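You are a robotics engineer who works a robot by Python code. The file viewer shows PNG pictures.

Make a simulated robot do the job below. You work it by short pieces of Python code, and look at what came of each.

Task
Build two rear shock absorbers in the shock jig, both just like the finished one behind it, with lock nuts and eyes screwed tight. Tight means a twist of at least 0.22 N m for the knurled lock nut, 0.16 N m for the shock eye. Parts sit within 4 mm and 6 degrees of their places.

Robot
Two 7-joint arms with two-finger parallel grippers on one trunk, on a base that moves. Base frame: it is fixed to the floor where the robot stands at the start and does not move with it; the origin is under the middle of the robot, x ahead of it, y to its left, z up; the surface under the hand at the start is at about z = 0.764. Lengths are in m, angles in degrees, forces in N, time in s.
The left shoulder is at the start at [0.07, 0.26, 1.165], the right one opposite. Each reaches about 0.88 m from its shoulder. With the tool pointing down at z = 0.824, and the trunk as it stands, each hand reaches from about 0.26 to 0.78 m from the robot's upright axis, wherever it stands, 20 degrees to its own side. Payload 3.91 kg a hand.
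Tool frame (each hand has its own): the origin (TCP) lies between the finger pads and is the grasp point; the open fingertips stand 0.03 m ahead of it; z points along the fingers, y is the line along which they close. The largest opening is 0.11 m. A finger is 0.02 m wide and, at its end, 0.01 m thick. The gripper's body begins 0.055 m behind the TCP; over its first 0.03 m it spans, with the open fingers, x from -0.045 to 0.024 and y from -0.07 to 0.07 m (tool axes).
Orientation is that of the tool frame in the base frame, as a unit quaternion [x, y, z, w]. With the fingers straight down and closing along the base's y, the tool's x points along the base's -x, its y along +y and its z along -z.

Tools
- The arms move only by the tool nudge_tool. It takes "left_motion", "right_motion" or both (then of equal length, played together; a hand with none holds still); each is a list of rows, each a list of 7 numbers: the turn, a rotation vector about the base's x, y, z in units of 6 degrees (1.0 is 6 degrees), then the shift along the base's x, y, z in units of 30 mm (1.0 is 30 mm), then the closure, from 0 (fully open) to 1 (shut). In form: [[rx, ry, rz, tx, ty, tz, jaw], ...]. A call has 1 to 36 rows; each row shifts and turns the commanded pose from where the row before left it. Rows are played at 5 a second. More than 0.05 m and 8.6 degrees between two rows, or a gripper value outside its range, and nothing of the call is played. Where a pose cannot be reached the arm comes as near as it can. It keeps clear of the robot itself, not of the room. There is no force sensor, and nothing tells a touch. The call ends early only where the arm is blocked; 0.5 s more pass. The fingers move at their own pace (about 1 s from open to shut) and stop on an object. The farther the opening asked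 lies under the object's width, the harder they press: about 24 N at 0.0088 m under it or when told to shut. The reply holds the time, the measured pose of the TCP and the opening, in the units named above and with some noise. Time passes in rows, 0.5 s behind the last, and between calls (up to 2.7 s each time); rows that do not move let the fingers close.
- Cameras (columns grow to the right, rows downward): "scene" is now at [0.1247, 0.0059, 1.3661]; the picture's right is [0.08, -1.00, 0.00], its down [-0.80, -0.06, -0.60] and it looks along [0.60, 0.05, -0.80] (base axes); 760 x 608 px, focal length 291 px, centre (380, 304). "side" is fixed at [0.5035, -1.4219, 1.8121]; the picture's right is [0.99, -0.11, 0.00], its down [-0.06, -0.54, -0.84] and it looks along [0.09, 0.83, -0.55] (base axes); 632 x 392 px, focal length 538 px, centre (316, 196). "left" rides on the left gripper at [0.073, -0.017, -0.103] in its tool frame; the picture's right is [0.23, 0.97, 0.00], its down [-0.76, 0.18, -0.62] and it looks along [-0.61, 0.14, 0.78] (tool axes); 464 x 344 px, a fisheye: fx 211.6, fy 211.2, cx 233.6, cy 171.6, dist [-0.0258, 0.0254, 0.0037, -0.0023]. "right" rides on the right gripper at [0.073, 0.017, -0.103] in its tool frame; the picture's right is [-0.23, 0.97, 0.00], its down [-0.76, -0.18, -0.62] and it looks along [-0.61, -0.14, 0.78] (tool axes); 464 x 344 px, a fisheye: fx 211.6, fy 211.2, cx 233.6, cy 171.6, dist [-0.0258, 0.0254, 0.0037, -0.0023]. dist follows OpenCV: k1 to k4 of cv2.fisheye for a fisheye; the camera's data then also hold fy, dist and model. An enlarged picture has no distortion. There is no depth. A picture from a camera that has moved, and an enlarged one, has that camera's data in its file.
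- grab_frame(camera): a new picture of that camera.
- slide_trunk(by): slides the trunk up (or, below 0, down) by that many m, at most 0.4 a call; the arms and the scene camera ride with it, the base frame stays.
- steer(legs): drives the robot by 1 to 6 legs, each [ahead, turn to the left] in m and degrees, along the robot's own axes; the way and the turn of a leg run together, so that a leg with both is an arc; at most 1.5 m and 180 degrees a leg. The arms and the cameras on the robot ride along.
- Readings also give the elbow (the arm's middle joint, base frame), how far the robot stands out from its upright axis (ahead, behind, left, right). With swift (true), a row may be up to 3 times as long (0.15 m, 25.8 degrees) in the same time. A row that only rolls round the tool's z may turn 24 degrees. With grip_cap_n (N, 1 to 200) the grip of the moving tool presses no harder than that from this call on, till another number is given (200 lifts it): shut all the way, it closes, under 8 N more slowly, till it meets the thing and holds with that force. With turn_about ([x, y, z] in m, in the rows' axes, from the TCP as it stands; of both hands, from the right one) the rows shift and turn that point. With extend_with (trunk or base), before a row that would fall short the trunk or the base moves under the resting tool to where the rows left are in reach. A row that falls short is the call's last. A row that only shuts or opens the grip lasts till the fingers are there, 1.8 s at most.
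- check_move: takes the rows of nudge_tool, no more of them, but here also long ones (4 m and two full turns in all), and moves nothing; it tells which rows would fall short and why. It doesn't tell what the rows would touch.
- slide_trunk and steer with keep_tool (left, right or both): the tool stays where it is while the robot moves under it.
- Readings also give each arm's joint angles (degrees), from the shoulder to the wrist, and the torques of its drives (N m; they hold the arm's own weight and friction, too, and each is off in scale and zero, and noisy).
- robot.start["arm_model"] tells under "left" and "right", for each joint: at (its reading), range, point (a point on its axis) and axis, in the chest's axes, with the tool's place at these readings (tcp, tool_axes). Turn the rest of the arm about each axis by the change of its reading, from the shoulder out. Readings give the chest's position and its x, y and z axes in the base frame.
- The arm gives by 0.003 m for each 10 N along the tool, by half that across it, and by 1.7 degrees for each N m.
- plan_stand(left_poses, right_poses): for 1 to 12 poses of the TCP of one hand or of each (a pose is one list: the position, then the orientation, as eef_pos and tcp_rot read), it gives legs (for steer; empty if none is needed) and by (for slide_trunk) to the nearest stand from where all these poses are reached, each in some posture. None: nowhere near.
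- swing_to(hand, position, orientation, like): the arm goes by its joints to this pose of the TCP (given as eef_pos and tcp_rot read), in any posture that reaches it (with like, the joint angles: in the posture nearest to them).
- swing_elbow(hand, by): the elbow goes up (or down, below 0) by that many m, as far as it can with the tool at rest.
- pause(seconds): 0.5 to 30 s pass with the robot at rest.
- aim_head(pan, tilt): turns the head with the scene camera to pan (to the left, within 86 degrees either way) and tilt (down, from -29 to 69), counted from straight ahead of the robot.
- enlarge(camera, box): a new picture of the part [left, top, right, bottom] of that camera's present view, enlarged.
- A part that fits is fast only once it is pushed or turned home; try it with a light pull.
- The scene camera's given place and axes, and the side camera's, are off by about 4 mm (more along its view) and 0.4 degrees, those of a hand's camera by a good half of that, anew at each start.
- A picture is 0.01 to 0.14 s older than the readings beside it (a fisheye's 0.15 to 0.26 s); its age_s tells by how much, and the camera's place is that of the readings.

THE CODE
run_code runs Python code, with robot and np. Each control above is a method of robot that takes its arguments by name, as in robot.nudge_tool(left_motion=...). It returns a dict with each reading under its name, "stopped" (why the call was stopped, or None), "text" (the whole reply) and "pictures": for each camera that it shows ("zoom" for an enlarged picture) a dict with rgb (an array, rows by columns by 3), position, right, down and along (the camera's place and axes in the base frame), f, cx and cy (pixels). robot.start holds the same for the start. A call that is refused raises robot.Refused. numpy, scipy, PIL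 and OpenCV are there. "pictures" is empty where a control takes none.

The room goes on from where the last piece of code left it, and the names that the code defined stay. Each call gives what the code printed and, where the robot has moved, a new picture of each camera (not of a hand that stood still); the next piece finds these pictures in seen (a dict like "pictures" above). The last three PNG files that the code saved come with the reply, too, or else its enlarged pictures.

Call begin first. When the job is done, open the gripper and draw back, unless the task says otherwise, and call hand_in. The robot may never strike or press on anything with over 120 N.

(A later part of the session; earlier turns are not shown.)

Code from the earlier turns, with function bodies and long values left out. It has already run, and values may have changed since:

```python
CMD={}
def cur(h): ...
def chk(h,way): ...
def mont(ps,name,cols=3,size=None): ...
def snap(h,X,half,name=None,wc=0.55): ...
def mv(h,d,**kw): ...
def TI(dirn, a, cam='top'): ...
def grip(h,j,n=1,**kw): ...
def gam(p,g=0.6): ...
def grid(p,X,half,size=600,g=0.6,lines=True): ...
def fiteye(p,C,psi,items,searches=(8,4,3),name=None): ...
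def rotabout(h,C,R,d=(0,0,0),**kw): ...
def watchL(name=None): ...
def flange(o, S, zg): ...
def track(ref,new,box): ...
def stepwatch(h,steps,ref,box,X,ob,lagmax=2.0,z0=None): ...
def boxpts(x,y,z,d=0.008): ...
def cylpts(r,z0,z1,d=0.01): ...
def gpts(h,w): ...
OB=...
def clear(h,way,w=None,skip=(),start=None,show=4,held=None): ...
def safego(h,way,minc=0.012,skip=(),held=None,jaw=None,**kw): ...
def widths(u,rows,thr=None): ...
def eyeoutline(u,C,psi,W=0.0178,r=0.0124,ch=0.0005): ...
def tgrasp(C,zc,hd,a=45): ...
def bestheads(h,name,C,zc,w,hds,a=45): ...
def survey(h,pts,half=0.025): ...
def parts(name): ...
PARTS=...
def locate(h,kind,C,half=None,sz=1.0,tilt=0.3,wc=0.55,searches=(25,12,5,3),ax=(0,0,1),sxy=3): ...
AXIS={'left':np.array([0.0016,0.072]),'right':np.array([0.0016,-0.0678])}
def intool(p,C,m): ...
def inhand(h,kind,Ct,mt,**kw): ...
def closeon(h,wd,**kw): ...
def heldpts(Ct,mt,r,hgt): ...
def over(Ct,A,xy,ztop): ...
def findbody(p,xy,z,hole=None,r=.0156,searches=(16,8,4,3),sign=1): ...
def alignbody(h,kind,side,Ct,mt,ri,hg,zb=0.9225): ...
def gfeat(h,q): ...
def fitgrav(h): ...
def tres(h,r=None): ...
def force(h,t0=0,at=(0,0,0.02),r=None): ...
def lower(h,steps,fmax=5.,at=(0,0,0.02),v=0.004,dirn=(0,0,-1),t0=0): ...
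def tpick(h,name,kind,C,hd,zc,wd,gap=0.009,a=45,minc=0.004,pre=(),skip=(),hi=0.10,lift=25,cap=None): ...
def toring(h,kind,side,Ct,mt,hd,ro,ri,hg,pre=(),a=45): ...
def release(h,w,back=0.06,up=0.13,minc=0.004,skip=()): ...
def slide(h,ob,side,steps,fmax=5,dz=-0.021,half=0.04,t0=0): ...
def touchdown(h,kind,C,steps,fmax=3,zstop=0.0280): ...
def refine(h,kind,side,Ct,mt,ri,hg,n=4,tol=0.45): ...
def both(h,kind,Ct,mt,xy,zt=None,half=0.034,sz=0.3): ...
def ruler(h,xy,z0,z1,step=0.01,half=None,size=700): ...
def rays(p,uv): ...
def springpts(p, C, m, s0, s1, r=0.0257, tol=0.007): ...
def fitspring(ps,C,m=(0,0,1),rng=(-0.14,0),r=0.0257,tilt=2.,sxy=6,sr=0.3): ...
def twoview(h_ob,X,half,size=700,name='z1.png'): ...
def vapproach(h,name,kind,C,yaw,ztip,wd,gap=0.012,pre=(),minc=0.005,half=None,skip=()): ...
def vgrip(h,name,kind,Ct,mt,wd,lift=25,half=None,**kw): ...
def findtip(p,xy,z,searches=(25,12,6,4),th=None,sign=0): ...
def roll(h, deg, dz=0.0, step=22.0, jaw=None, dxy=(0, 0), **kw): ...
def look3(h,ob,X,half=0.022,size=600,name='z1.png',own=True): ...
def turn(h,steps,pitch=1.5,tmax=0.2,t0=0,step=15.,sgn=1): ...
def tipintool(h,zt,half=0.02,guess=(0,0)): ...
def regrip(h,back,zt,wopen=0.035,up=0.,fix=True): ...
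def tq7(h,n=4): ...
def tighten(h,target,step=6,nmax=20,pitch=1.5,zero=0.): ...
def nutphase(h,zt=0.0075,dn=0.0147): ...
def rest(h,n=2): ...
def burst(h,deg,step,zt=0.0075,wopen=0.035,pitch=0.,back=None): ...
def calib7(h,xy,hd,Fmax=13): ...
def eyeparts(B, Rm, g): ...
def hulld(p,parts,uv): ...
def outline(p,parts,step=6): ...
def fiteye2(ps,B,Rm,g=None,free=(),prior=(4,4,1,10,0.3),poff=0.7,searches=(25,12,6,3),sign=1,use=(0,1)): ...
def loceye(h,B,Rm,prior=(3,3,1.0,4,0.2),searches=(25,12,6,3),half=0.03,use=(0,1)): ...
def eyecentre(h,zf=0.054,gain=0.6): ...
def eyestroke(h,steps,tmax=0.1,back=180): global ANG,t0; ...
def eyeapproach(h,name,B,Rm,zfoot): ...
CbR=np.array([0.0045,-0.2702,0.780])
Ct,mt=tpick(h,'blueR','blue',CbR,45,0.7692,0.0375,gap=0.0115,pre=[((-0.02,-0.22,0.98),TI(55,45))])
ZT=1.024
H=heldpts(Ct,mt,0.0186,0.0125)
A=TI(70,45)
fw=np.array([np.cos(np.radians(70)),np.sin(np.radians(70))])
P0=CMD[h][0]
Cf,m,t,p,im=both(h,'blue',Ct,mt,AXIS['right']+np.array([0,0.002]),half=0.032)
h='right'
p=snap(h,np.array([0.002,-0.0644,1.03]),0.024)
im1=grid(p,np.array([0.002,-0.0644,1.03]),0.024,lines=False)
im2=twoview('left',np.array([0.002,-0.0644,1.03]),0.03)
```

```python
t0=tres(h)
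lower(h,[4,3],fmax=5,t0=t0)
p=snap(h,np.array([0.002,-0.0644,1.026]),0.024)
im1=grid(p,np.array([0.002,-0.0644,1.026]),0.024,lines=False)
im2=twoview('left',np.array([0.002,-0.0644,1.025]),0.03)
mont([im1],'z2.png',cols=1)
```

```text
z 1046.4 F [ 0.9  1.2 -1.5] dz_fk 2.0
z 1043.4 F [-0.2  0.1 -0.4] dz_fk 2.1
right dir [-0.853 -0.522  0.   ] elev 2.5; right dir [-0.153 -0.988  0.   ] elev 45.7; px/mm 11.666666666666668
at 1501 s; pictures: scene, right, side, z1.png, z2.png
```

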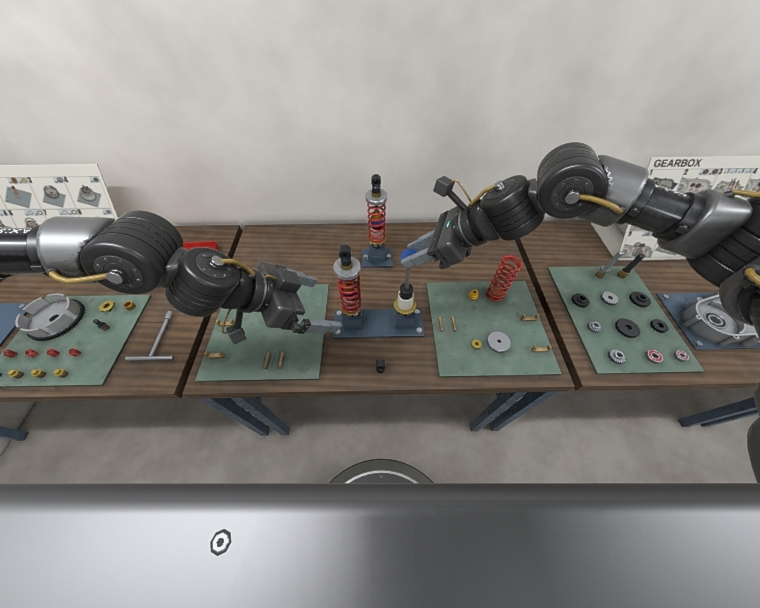

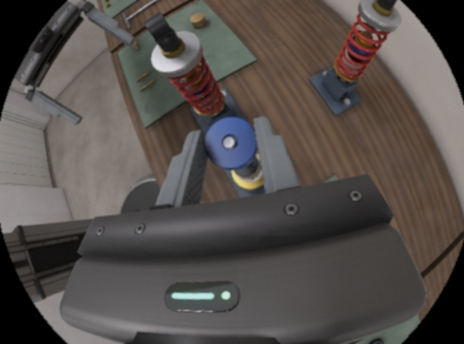

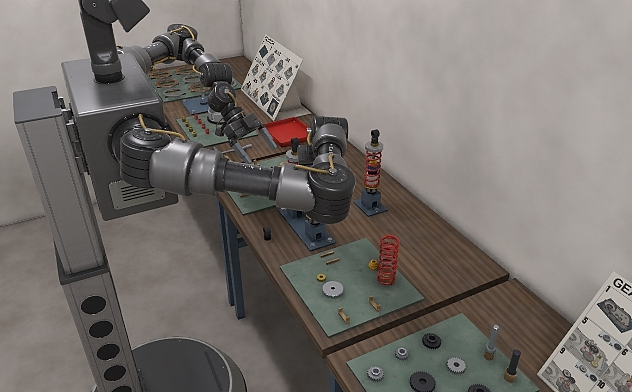

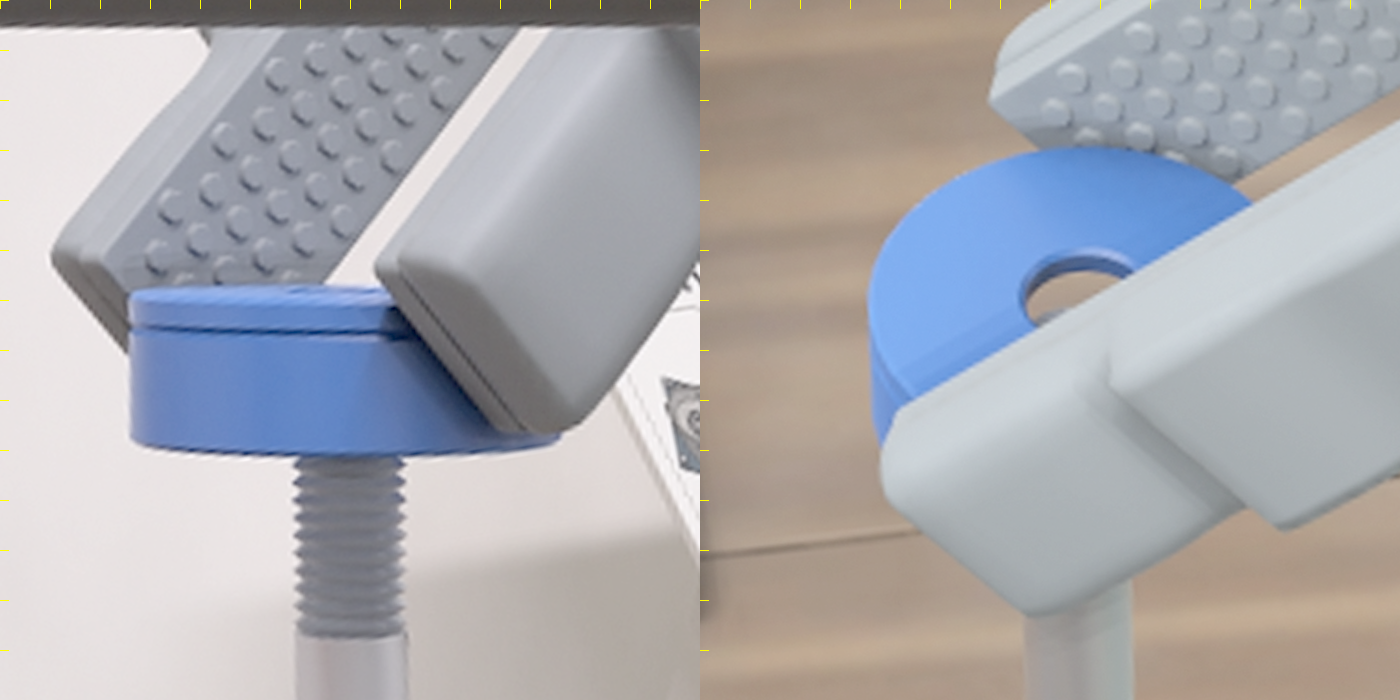

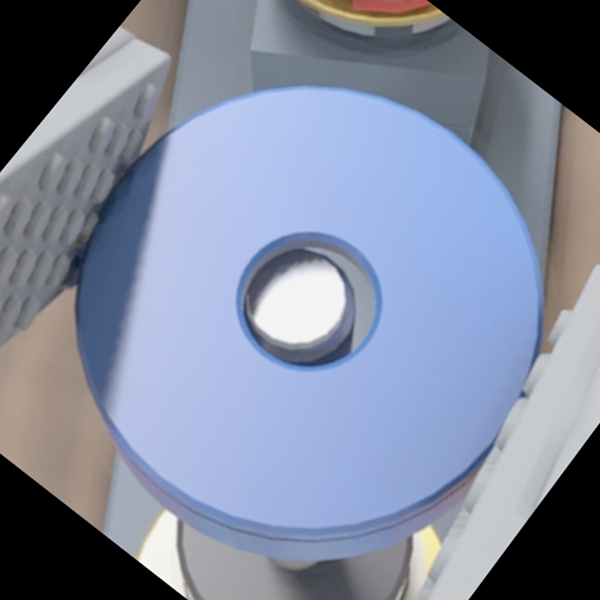

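```python
mv(h,(-0.6,0.2,0))
t0=tres(h)
lower(h,[2,2,3,5,10,15,20,20],fmax=6,t0=t0)
Xc=np.array([0.0016,-0.0655,0.94])
p=snap(h,Xc,0.034)
im1=grid(p,Xc,0.034,lines=False)
im2=twoview('left',Xc,0.04)
mont([im1],'z2.png',cols=1)
print(CMD[h][0])
```

```text
right cmd [  -3.   -78.1 1043.4] read-cmd [ 0.8 -0.8  1.3] fk-cmd [ 0.5 -1.5  2.1] deg [ 0.05 -0.09  0.03] w 0.0361 q [78.8, 36.8, -79.6, 108.4, -51.1, -5.5, -95.0]
z 1041.4 F [-0.5  0.2  2.7] dz_fk 3.3
z 1039.4 F [-1.1 -2.   7.9] dz_fk 4.8
right dir [-0.854 -0.52   0.   ] elev 16.3; right dir [-0.155 -0.988  0.   ] elev 50.6; px/mm 8.75
[-0.003  -0.0781  1.0394]
at 1503 s; pictures: scene, side, z1.png, z2.png
```

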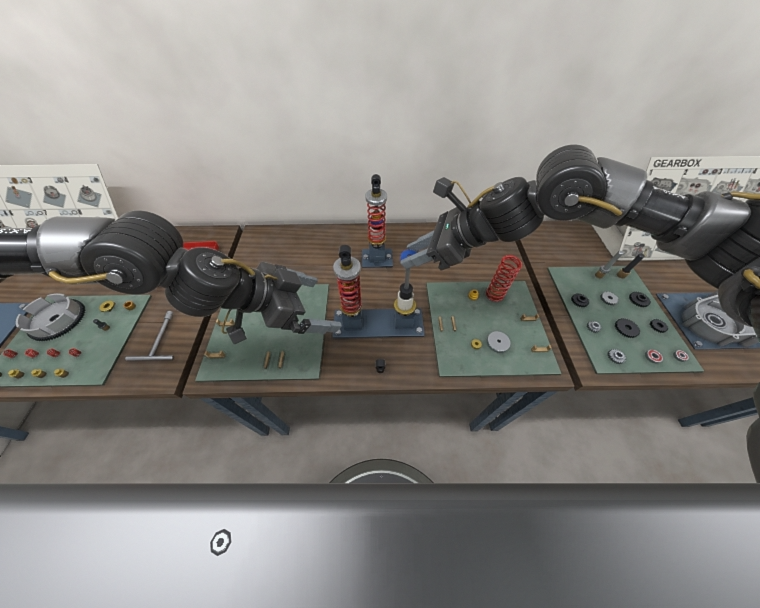

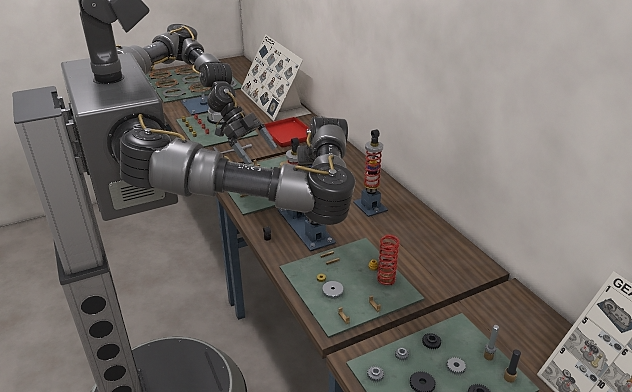

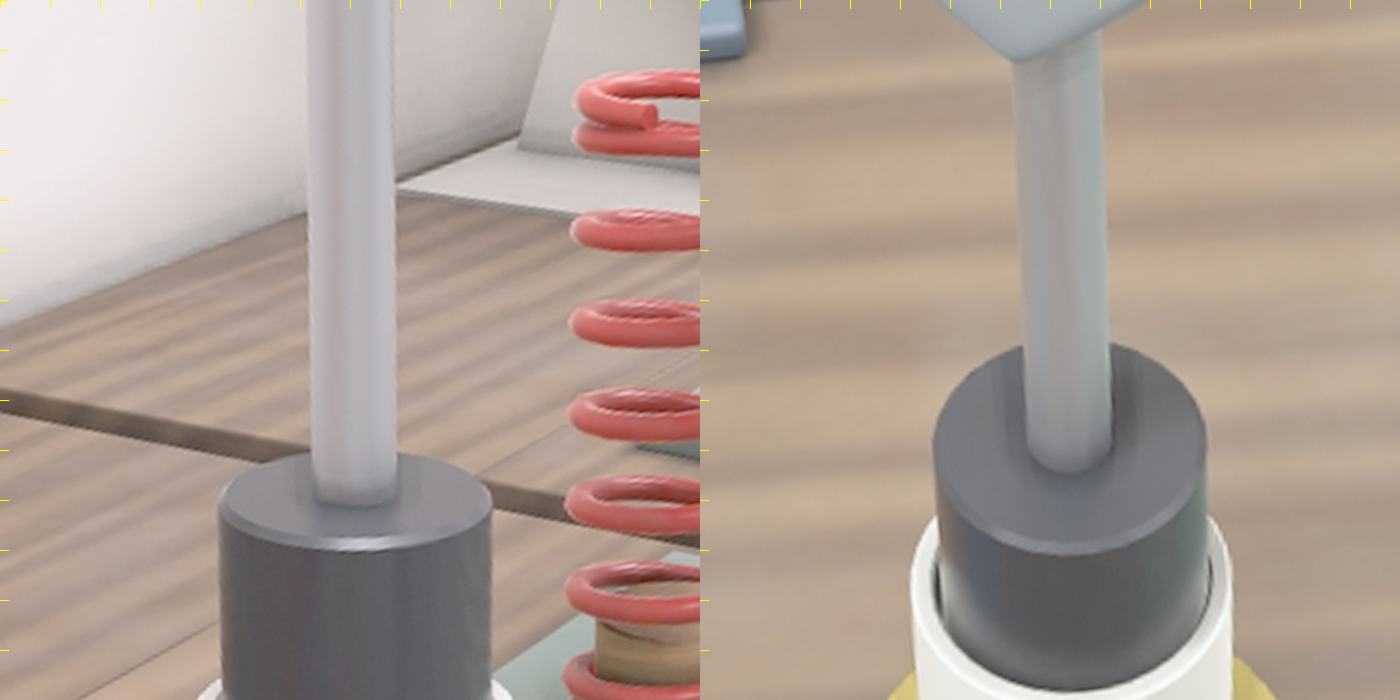

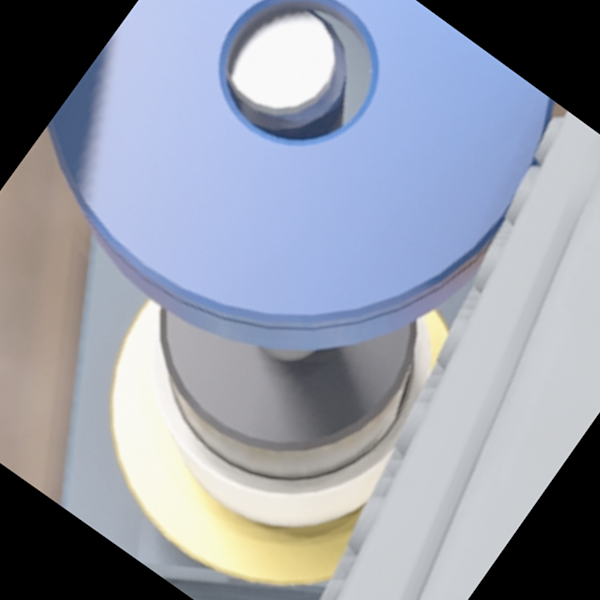

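```python
mv(h,(0,0,3.5))
u=np.array([np.cos(np.radians(70)),np.sin(np.radians(70))]); l=np.array([-u[1],u[0]])
d=0.8*l+0.7*u
mv(h,(d[0],d[1],0)); rest(h,1)
Xt=np.array([0.002,-0.0644,1.024])
p=snap(h,Xt,0.014)
im1=grid(p,Xt,0.014,lines=False)
im2=twoview('left',Xt,0.03)
mont([im1],'z2.png',cols=1)
```

```text
right cmd [  -3.   -78.1 1042.9] read-cmd [ 0.6 -0.2  0.8] fk-cmd [-0.5  0.4  1.9] deg [-0.2  -0.04 -0.08] w 0.0361 q [78.7, 36.6, -79.6, 108.5, -51.1, -5.7, -94.9]
right cmd [  -3.6  -77.2 1042.9] read-cmd [ 0.4 -0.1  1.2] fk-cmd [-0.1  0.2  2. ] deg [-0.2  -0.04 -0.08] w 0.0361 q [78.7, 36.5, -79.6, 108.5, -51.1, -5.8, -94.9]
right dir [-0.853 -0.521  0.   ] elev 2.7; right dir [-0.153 -0.988  0.   ] elev 45.7; px/mm 11.666666666666668
at 1504 s; pictures: scene, side, z1.png, z2.png
```

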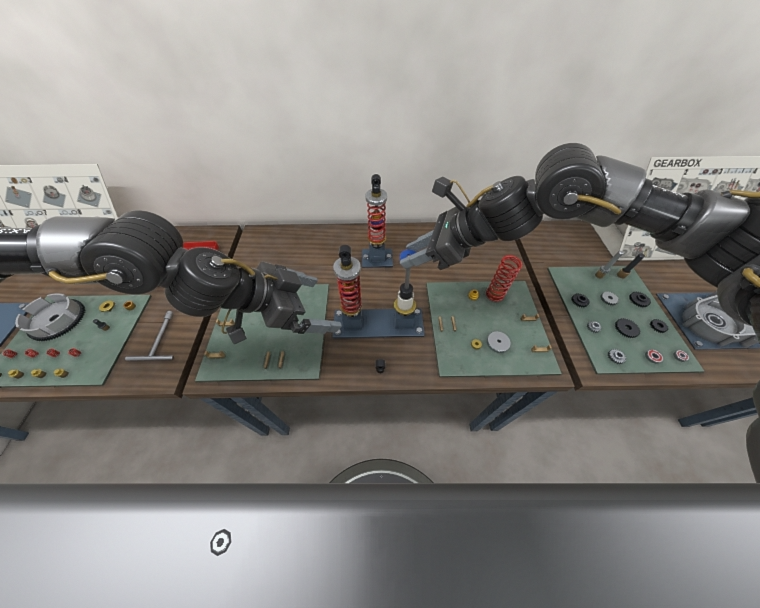

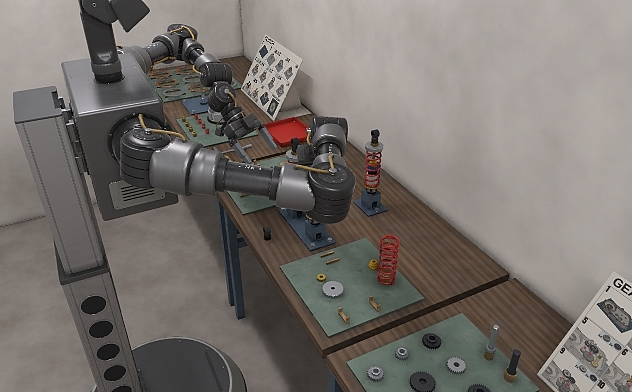

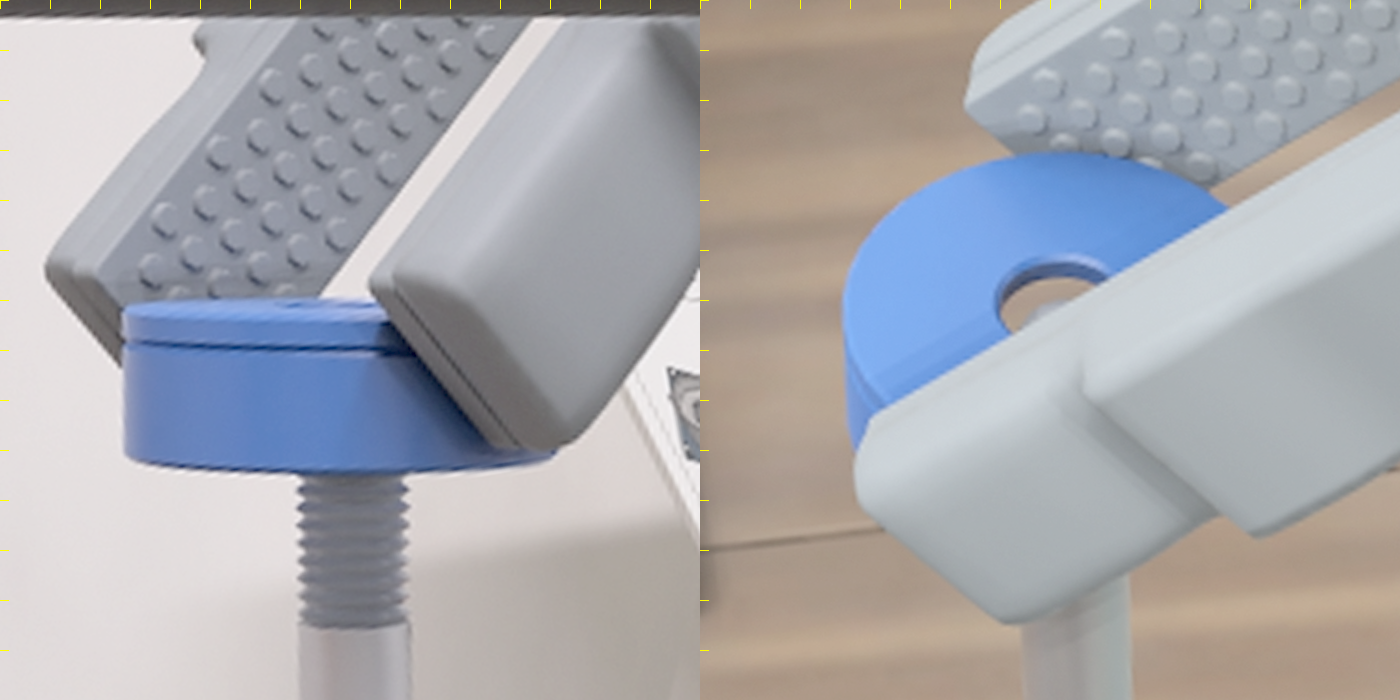

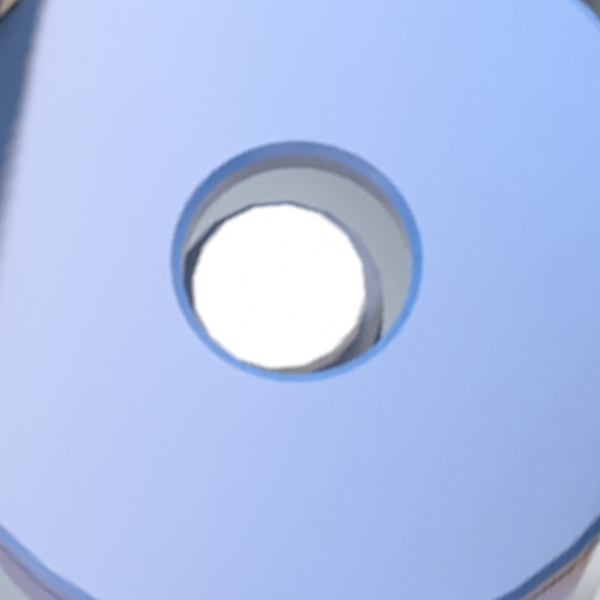

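```python
mv(h,(-0.9,-0.4,0)); rest(h,1)
t0=tres(h)
p0=snap(h,Xt,0.014); im0=grid(p0,Xt,0.014,lines=False)
lower(h,[1,1,1,1,2,3],fmax=5,t0=t0)
p=snap(h,Xt,0.014)
im1=grid(p,Xt,0.014,lines=False)
im2=twoview('left',Xt,0.03)
mont([im0,im1],'z2.png',cols=2)
```

```text
right cmd [  -4.5  -77.6 1042.9] read-cmd [-0.6  0.4 -0.8] fk-cmd [-0.9  0.   2.2] deg [-0.06 -0.09 -0.08] w 0.0361 q [78.6, 36.7, -79.5, 108.9, -51.1, -5.9, -94.8]
z 1041.9 F [-0.7 -1.2  1.4] dz_fk 1.0
z 1040.9 F [ 0.5 -0.9  1.3] dz_fk 2.1
z 1039.9 F [-0.9 -1.8  1.9] dz_fk 1.6
z 1038.9 F [-0.5 -1.1  0.8] dz_fk 1.6
z 1036.9 F [-0.6 -0.9  0.7] dz_fk 2.9
z 1033.9 F [ 0.9  0.8 -0.6] dz_fk 1.7
right dir [-0.853 -0.522  0.   ] elev 2.7; right dir [-0.153 -0.988  0.   ] elev 45.7; px/mm 11.666666666666668
at 1509 s; pictures: scene, right, side, z1.png, z2.png
```

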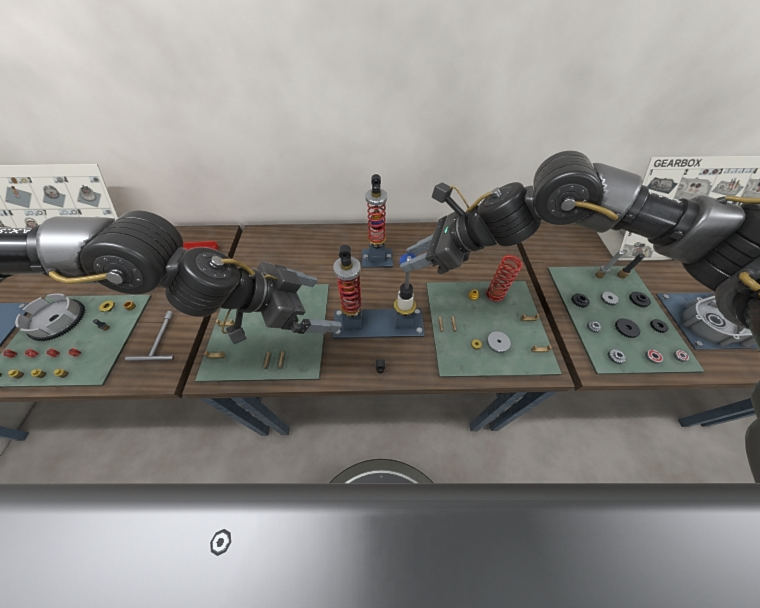

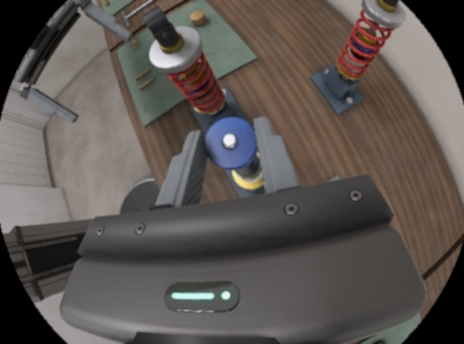

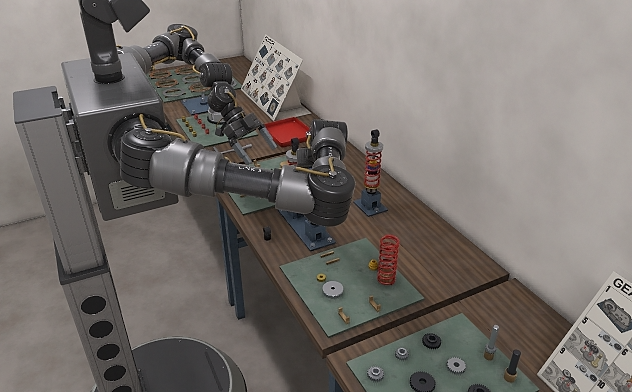

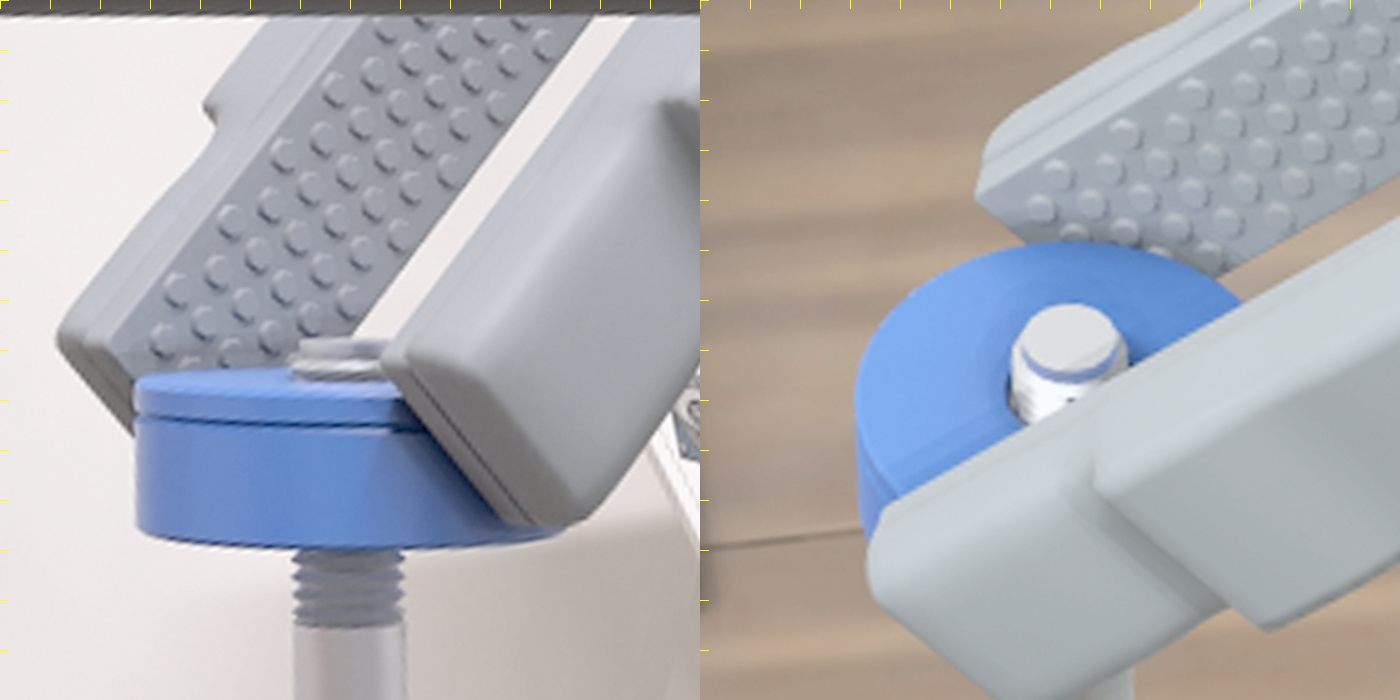

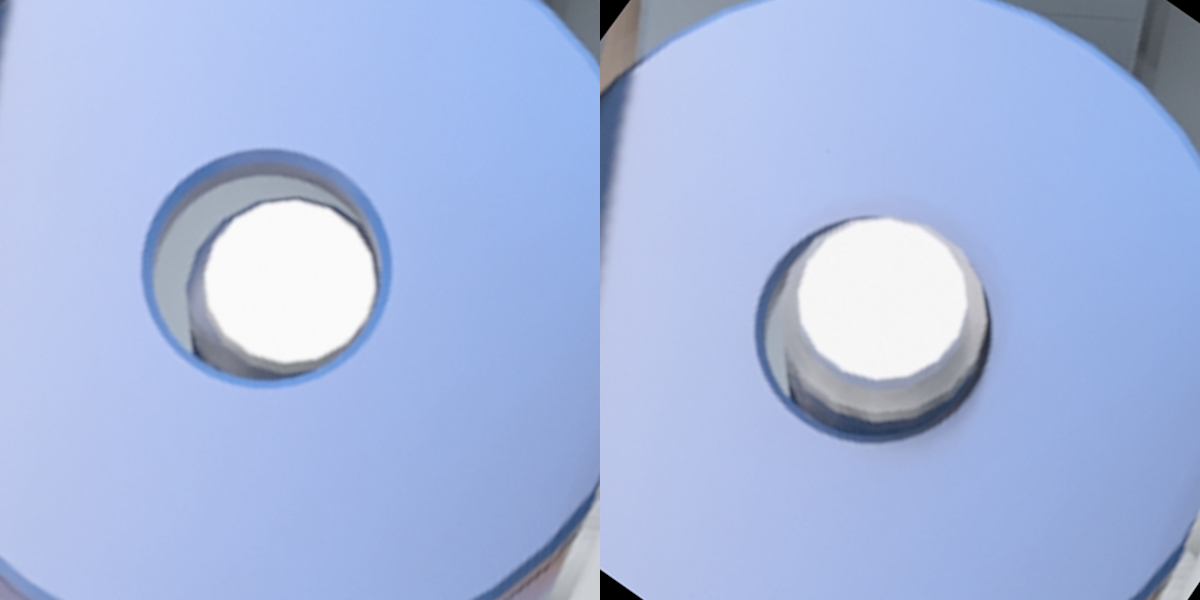

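```python
mv(h,(0.3,-0.3,0))
lower(h,[8,10,20,20,20],fmax=6,t0=0 if False else t0,dirn=(0,-0.008,-1))
Xc=np.array([0.0016,-0.0660,0.928])
p=snap(h,Xc,0.03)
im1=grid(p,Xc,0.03,lines=False)
im2=twoview('left',Xc,0.03)
mont([im1],'z2.png',cols=1)
print(CMD[h][0])
```

```text
right cmd [  -4.2  -77.9 1033.9] read-cmd [-0.1 -0.5  0.9] fk-cmd [-0.8 -0.1  2.4] deg [-0.02 -0.07 -0.15] w 0.0361 q [77.6, 36.7, -79.8, 108.5, -50.4, -6.5, -95.8]
z 1025.9 F [ 0.1 -1.7  1.3] dz_fk 1.7
z 1015.9 F [-0.7 -0.9  1.1] dz_fk 1.4
z 995.9 F [-1.4 -1.9  2.1] dz_fk 1.8
z 975.9 F [-0.3 -0.7  0.7] dz_fk 1.2
z 955.9 F [-0.4 -1.2  0.8] dz_fk 2.2
right dir [-0.855 -0.518  0.   ] elev 18.2; right dir [-0.156 -0.988  0.   ] elev 51.3; px/mm 11.666666666666668
[-0.0042 -0.0785  0.9559]
at 1517 s; pictures: scene, right, side, z1.png, z2.png
```

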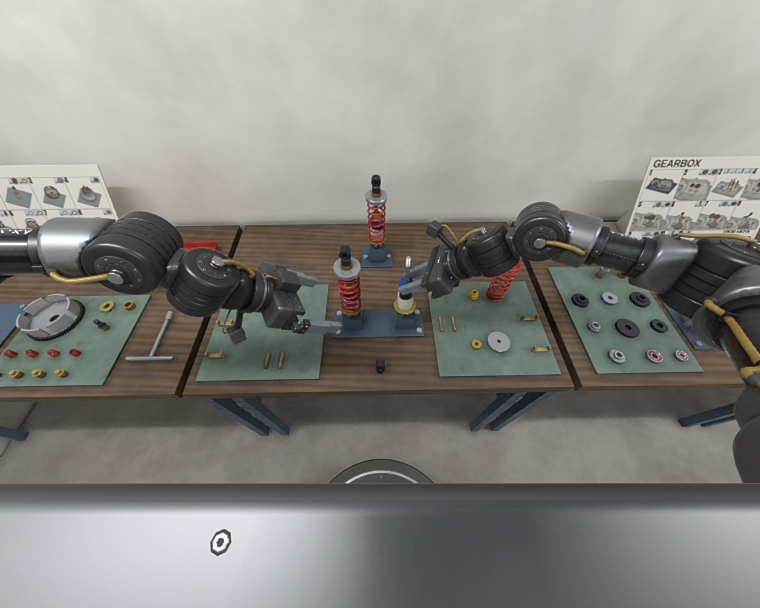

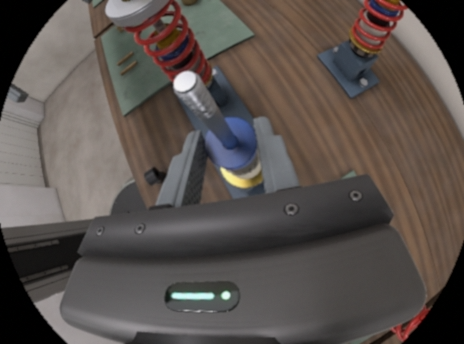

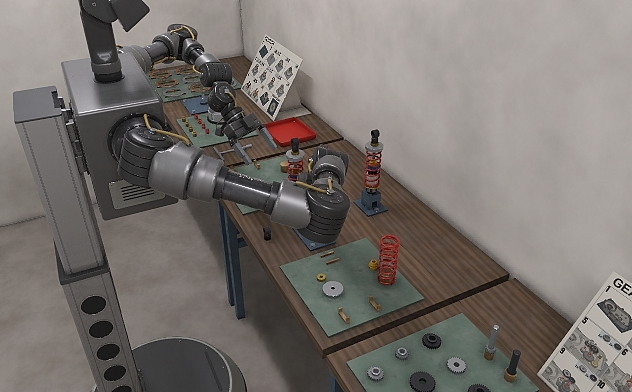

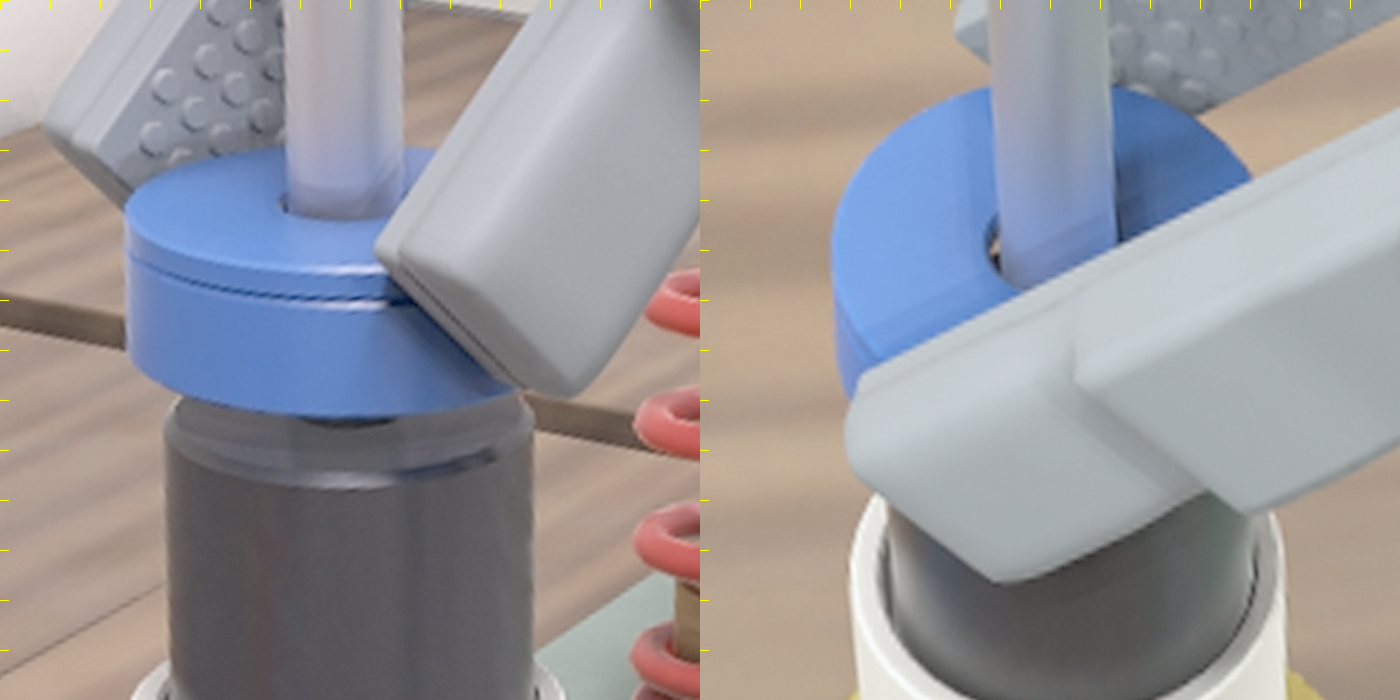

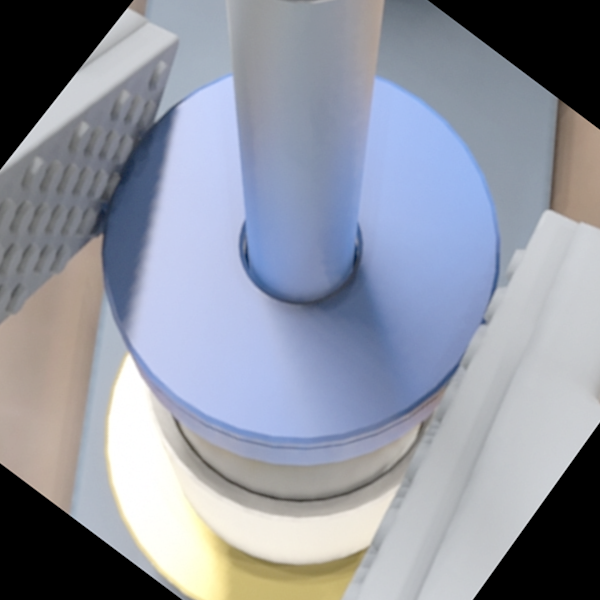

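```python
mv(h,(-0.3,-0.8,0)); rest(h,1)
t0=tres(h)
lower(h,[4,2,2,2,3,3,2,1,1,1,1],fmax=5,t0=t0)
Xc=np.array([0.0016,-0.0660,0.918])
im2=twoview('left',Xc,0.03)
print(CMD[h][0])
```

```text
right cmd [ -4.5 -79.3 955.9] read-cmd [0.2 2.1 0.4] fk-cmd [0.3 0.7 1.6] deg [0.01 0.01 0.06] w 0.0361 q [69.5, 36.0, -83.6, 103.3, -42.6, -8.9, -105.8]
z 951.9 F [-1.  -0.2  0. ] dz_fk 2.5
z 949.9 F [-0.9 -1.8  1.7] dz_fk 2.7
z 947.9 F [-0.6 -1.   1. ] dz_fk 1.6
z 945.9 F [-0.2 -0.9  0.6] dz_fk 3.2
z 942.9 F [-0.7 -1.3  0.9] dz_fk 2.4
z 939.9 F [-0.4 -0.5  2.8] dz_fk 2.6
z 937.9 F [ 1.1 -1.6  6.6] dz_fk 4.5
right dir [-0.855 -0.519  0.   ] elev 19.7; right dir [-0.156 -0.988  0.   ] elev 51.8; px/mm 11.666666666666668
[-0.0045 -0.0793  0.9379]
at 1522 s; pictures: scene, right, side, z1.png
```

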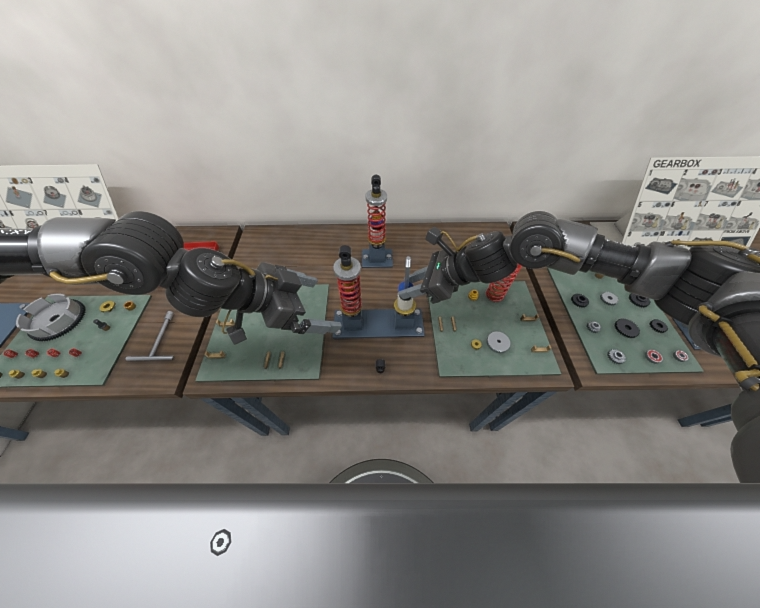

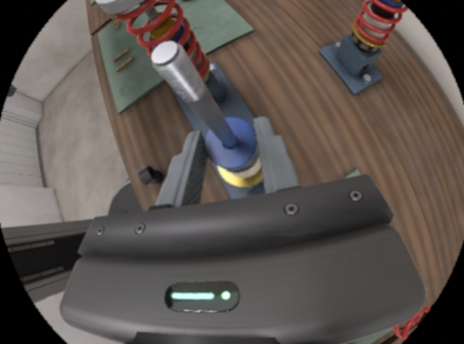

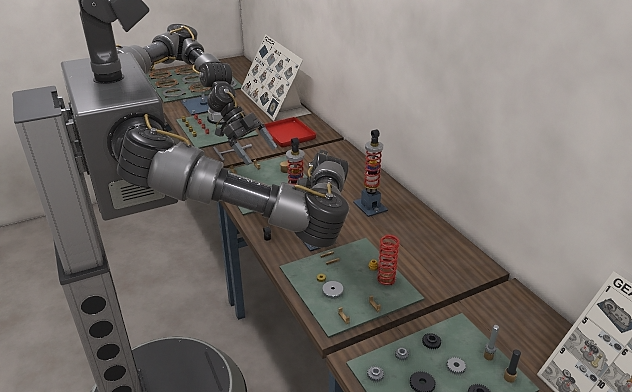

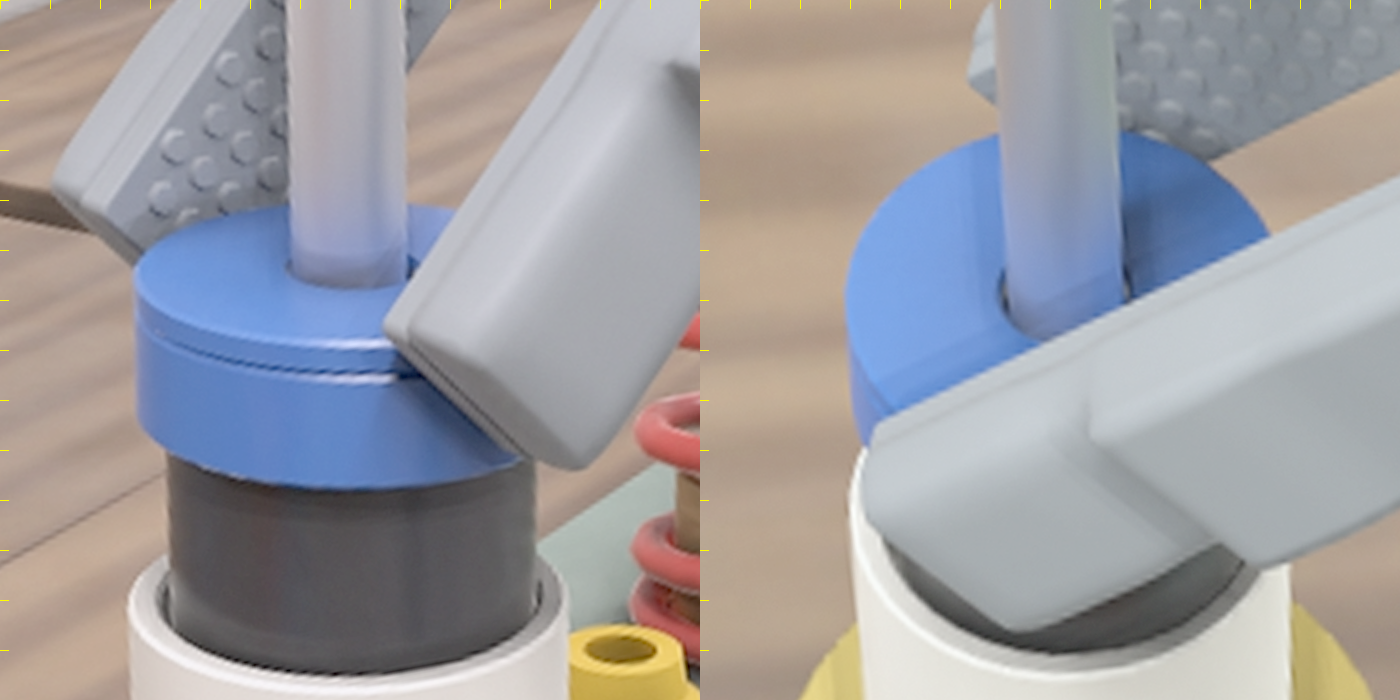

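```python
mv(h,(0,0,1.5))
release(h,0.054,up=0.04)
print(OB['blueL'],OB['bumpL'],OB['bumpR'],OB['springR'],OB['bodyR'],OB['rodR'],OB['slvR'],OB['sprL'],OB['capL'],OB['nutL'],OB['eyeL'],OB['pegL'])
print(PARTS['bump'])
C=np.array([0.0853,-0.2783,0.7896])
for hd in (30,15,0,-15,-30,-45,-60,-90):
    P,A_=tgrasp(C,0.7692,hd)
    pre=P-A_[:,2]*0.03
    print(hd, np.round(P,4))
    try:
        print('  ',clear(h,[(pre,A_),(P,A_)],w=0.038,skip=('bumpR','table'),start=(pre+np.array([0,0,0.08]),A_),show=3))
    except Exception as e: print(e)
```

```text
right cmd [ -4.5 -79.3 939.4] read-cmd [0.7 0.7 3.7] fk-cmd [0.8 0.  3.3] deg [-0.06 -0.09 -0.08] w 0.0361 q [67.9, 35.8, -84.1, 102.0, -41.0, -9.2, -107.9]
right width 0.0486
right width 0.0542
clear: finger-bodyR 9, finger-slvR 17, finger-rodR 20
right cmd [ -19.  -119.2 1071.8] read-cmd [-0.9  0.7  2. ] fk-cmd [-0.7  1.3  3.4] deg [-0.06 -0.09 -0.08] w 0.0542 q [82.2, 43.6, -79.0, 114.2, -52.3, -1.7, -92.5]
(0.0016, 0.072, 0.019, 0.926) (0.0016, 0.072, 0.014, 0.946) (0.0853, -0.2783, 0.014, 0.792) (0.087, -0.343, 0.0262, 0.914) (0.0016, -0.068, 0.016, 0.923) (0.0016, -0.068, 0.005, 1.026) (0.0016, -0.068, 0.0195, 0.895) (0.0016, 0.071, 0.026, 0.997) (0.0016, 0.07, 0.029, 1.001) (0.0016, 0.07, 0.013, 1.009) (0.0016, 0.069, 0.0155, 1.055) (0.0857, 0.3487, 0.02, 0.8)
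[('circ', 0, 0.00537, 'all', 1), ('circ', 0, 0.009, 'far', -1), ('circ', -0.022, 0.00537, 'far', 0)]
30 [ 0.0731 -0.2854  0.7975]
clear: body-springR -21, finger-springR -3, cam-springR 8
   -0.020838737126880467
15 [ 0.0716 -0.282   0.7975]
clear: body-springR -5, finger-springR 3, cam-springR 10
   -0.005122028000694445
0 [ 0.0712 -0.2783  0.7975]
clear: finger-springR 5, body-springR 12, cam-springR 18
   0.004657548932345046
-15 [ 0.0716 -0.2746  0.7975]
clear: finger-springR 7, body-springR 28, cam-springR 29
   0.007126934540833754
-30 [ 0.0731 -0.2712  0.7975]
clear: finger-springR 7, body-barD6 32, body-barD5 35
   0.006553558116268961
-45 [ 0.0753 -0.2683  0.7975]
clear: finger-springR 10, body-barD6 33, body-barD5 35
   0.010107186913121652
-60 [ 0.0782 -0.2661  0.7975]
clear: wrist-rodR -2, wrist-bodyR 6, finger-springR 17
   -0.0021336839837017003
-90 [ 0.0853 -0.2642  0.7975]
clear: finger-springR 27, wrist-rodR 31, wrist-bodyR 33
   0.027235827403430488
at 1526 s; pictures: scene, right, side
```

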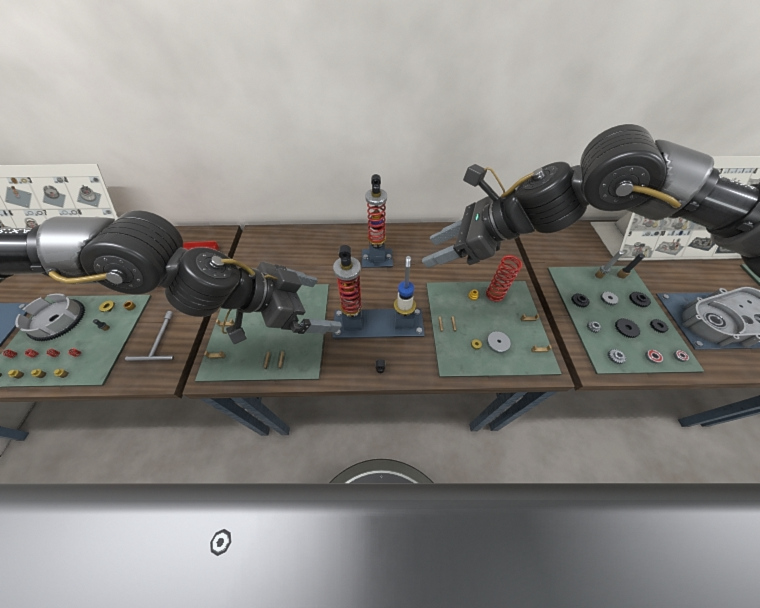

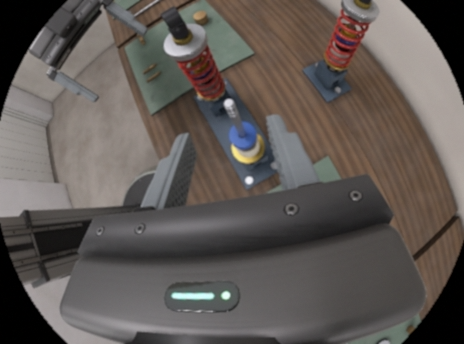

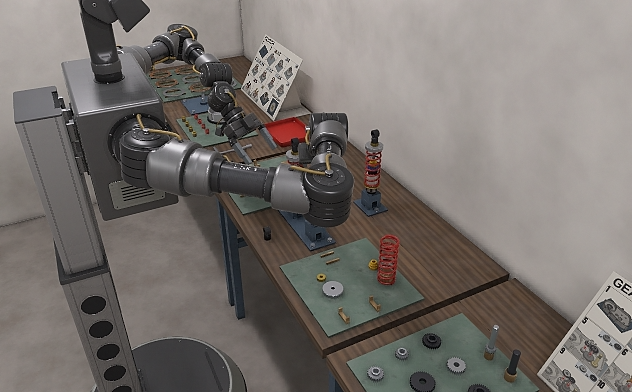

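```python
OB['blueR']=(0.0016,-0.068,0.019,0.926)
hd=-35
P,A=tgrasp(C,0.7692,hd)
pre=P-A[:,2]*0.02+np.array([0,0,0.01])
way=[(np.array([0.0,-0.20,1.08]),TI(30,45)),(np.array([0.03,-0.25,1.02]),TI(hd,45)),(pre+np.array([0,0,0.10]),A),(pre,A)]
print(chk(h,way+[(P,A)]))
clear(h,way,w=0.038,skip=('table',))
```

```text
every row is in reach
clear: finger-bumpR 9, finger-springR 19, finger-rodR 41, body-barD6 56
at 1526 s; pictures: scene, side
```

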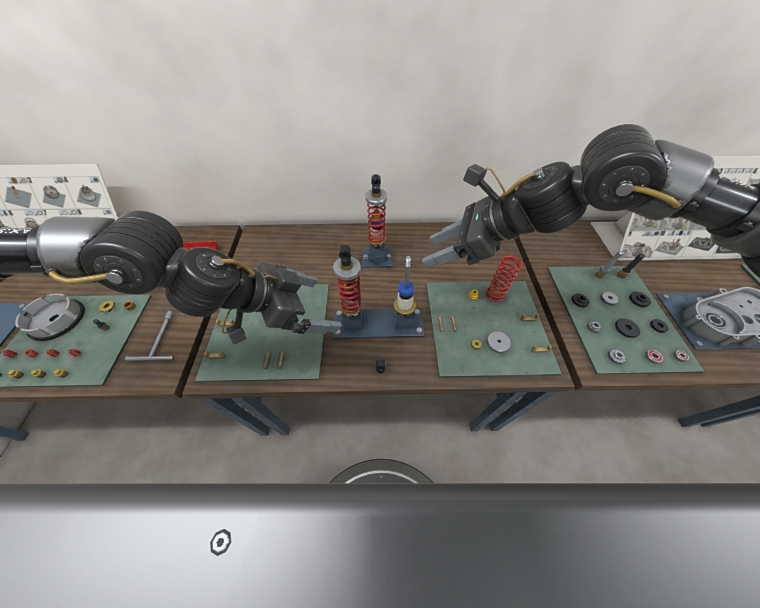

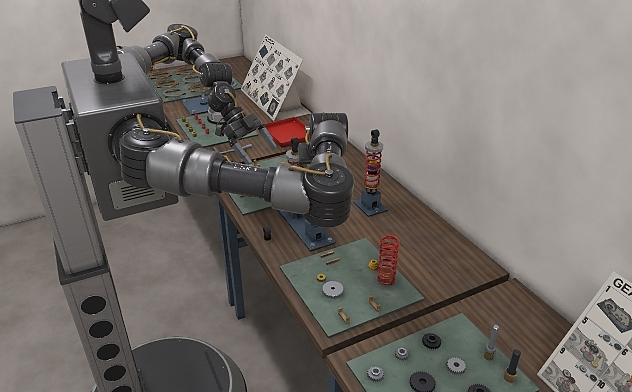

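```python
safego(h,way[:3],minc=0.015)
grip(h,1-0.038/0.11,1)
safego(h,way[3:],minc=0.006,skip=('table',))
rest(h,1)
r_=locate(h,'bump',C,half=0.024)
print(type(r_),len(r_))
Cb,mb=r_[0],r_[1]
print(Cb*1000,mb)
mont([r_[-1]],'z2.png',cols=1)
```

```text
clear: finger-springR 15, finger-rodR 45, body-rodR 73
right cmd [  62.1 -262.1  921.6] read-cmd [0.8 0.5 1.8] fk-cmd [ 0.7 -0.4  1.2] deg [-0.   -0.19 -0.02] w 0.0542 q [95.9, 11.1, -134.3, 94.8, -69.8, -37.1, 34.0]
right width 0.0383
clear: finger-bumpR 9, finger-springR 19, body-barD6 56
right cmd [  62.1 -262.1  821.6] read-cmd [ 0.4 -0.9 -0.3] fk-cmd [-0.7  0.5  1.1] deg [-0.   -0.19 -0.02] w 0.0383 q [79.6, 13.6, -126.4, 80.9, -64.0, -47.8, 19.8]
fit [  84.75 -278.85  789.66] axis [-0.0027 -0.0004  1.    ] dr [-0.  0.  0.] n 137 inl 0.95
<class 'tuple'> 4
[  84.75   -278.8543  789.6604] [-0.0027 -0.0004  1.    ]
at 1535 s; pictures: scene, right, side, z2.png
```

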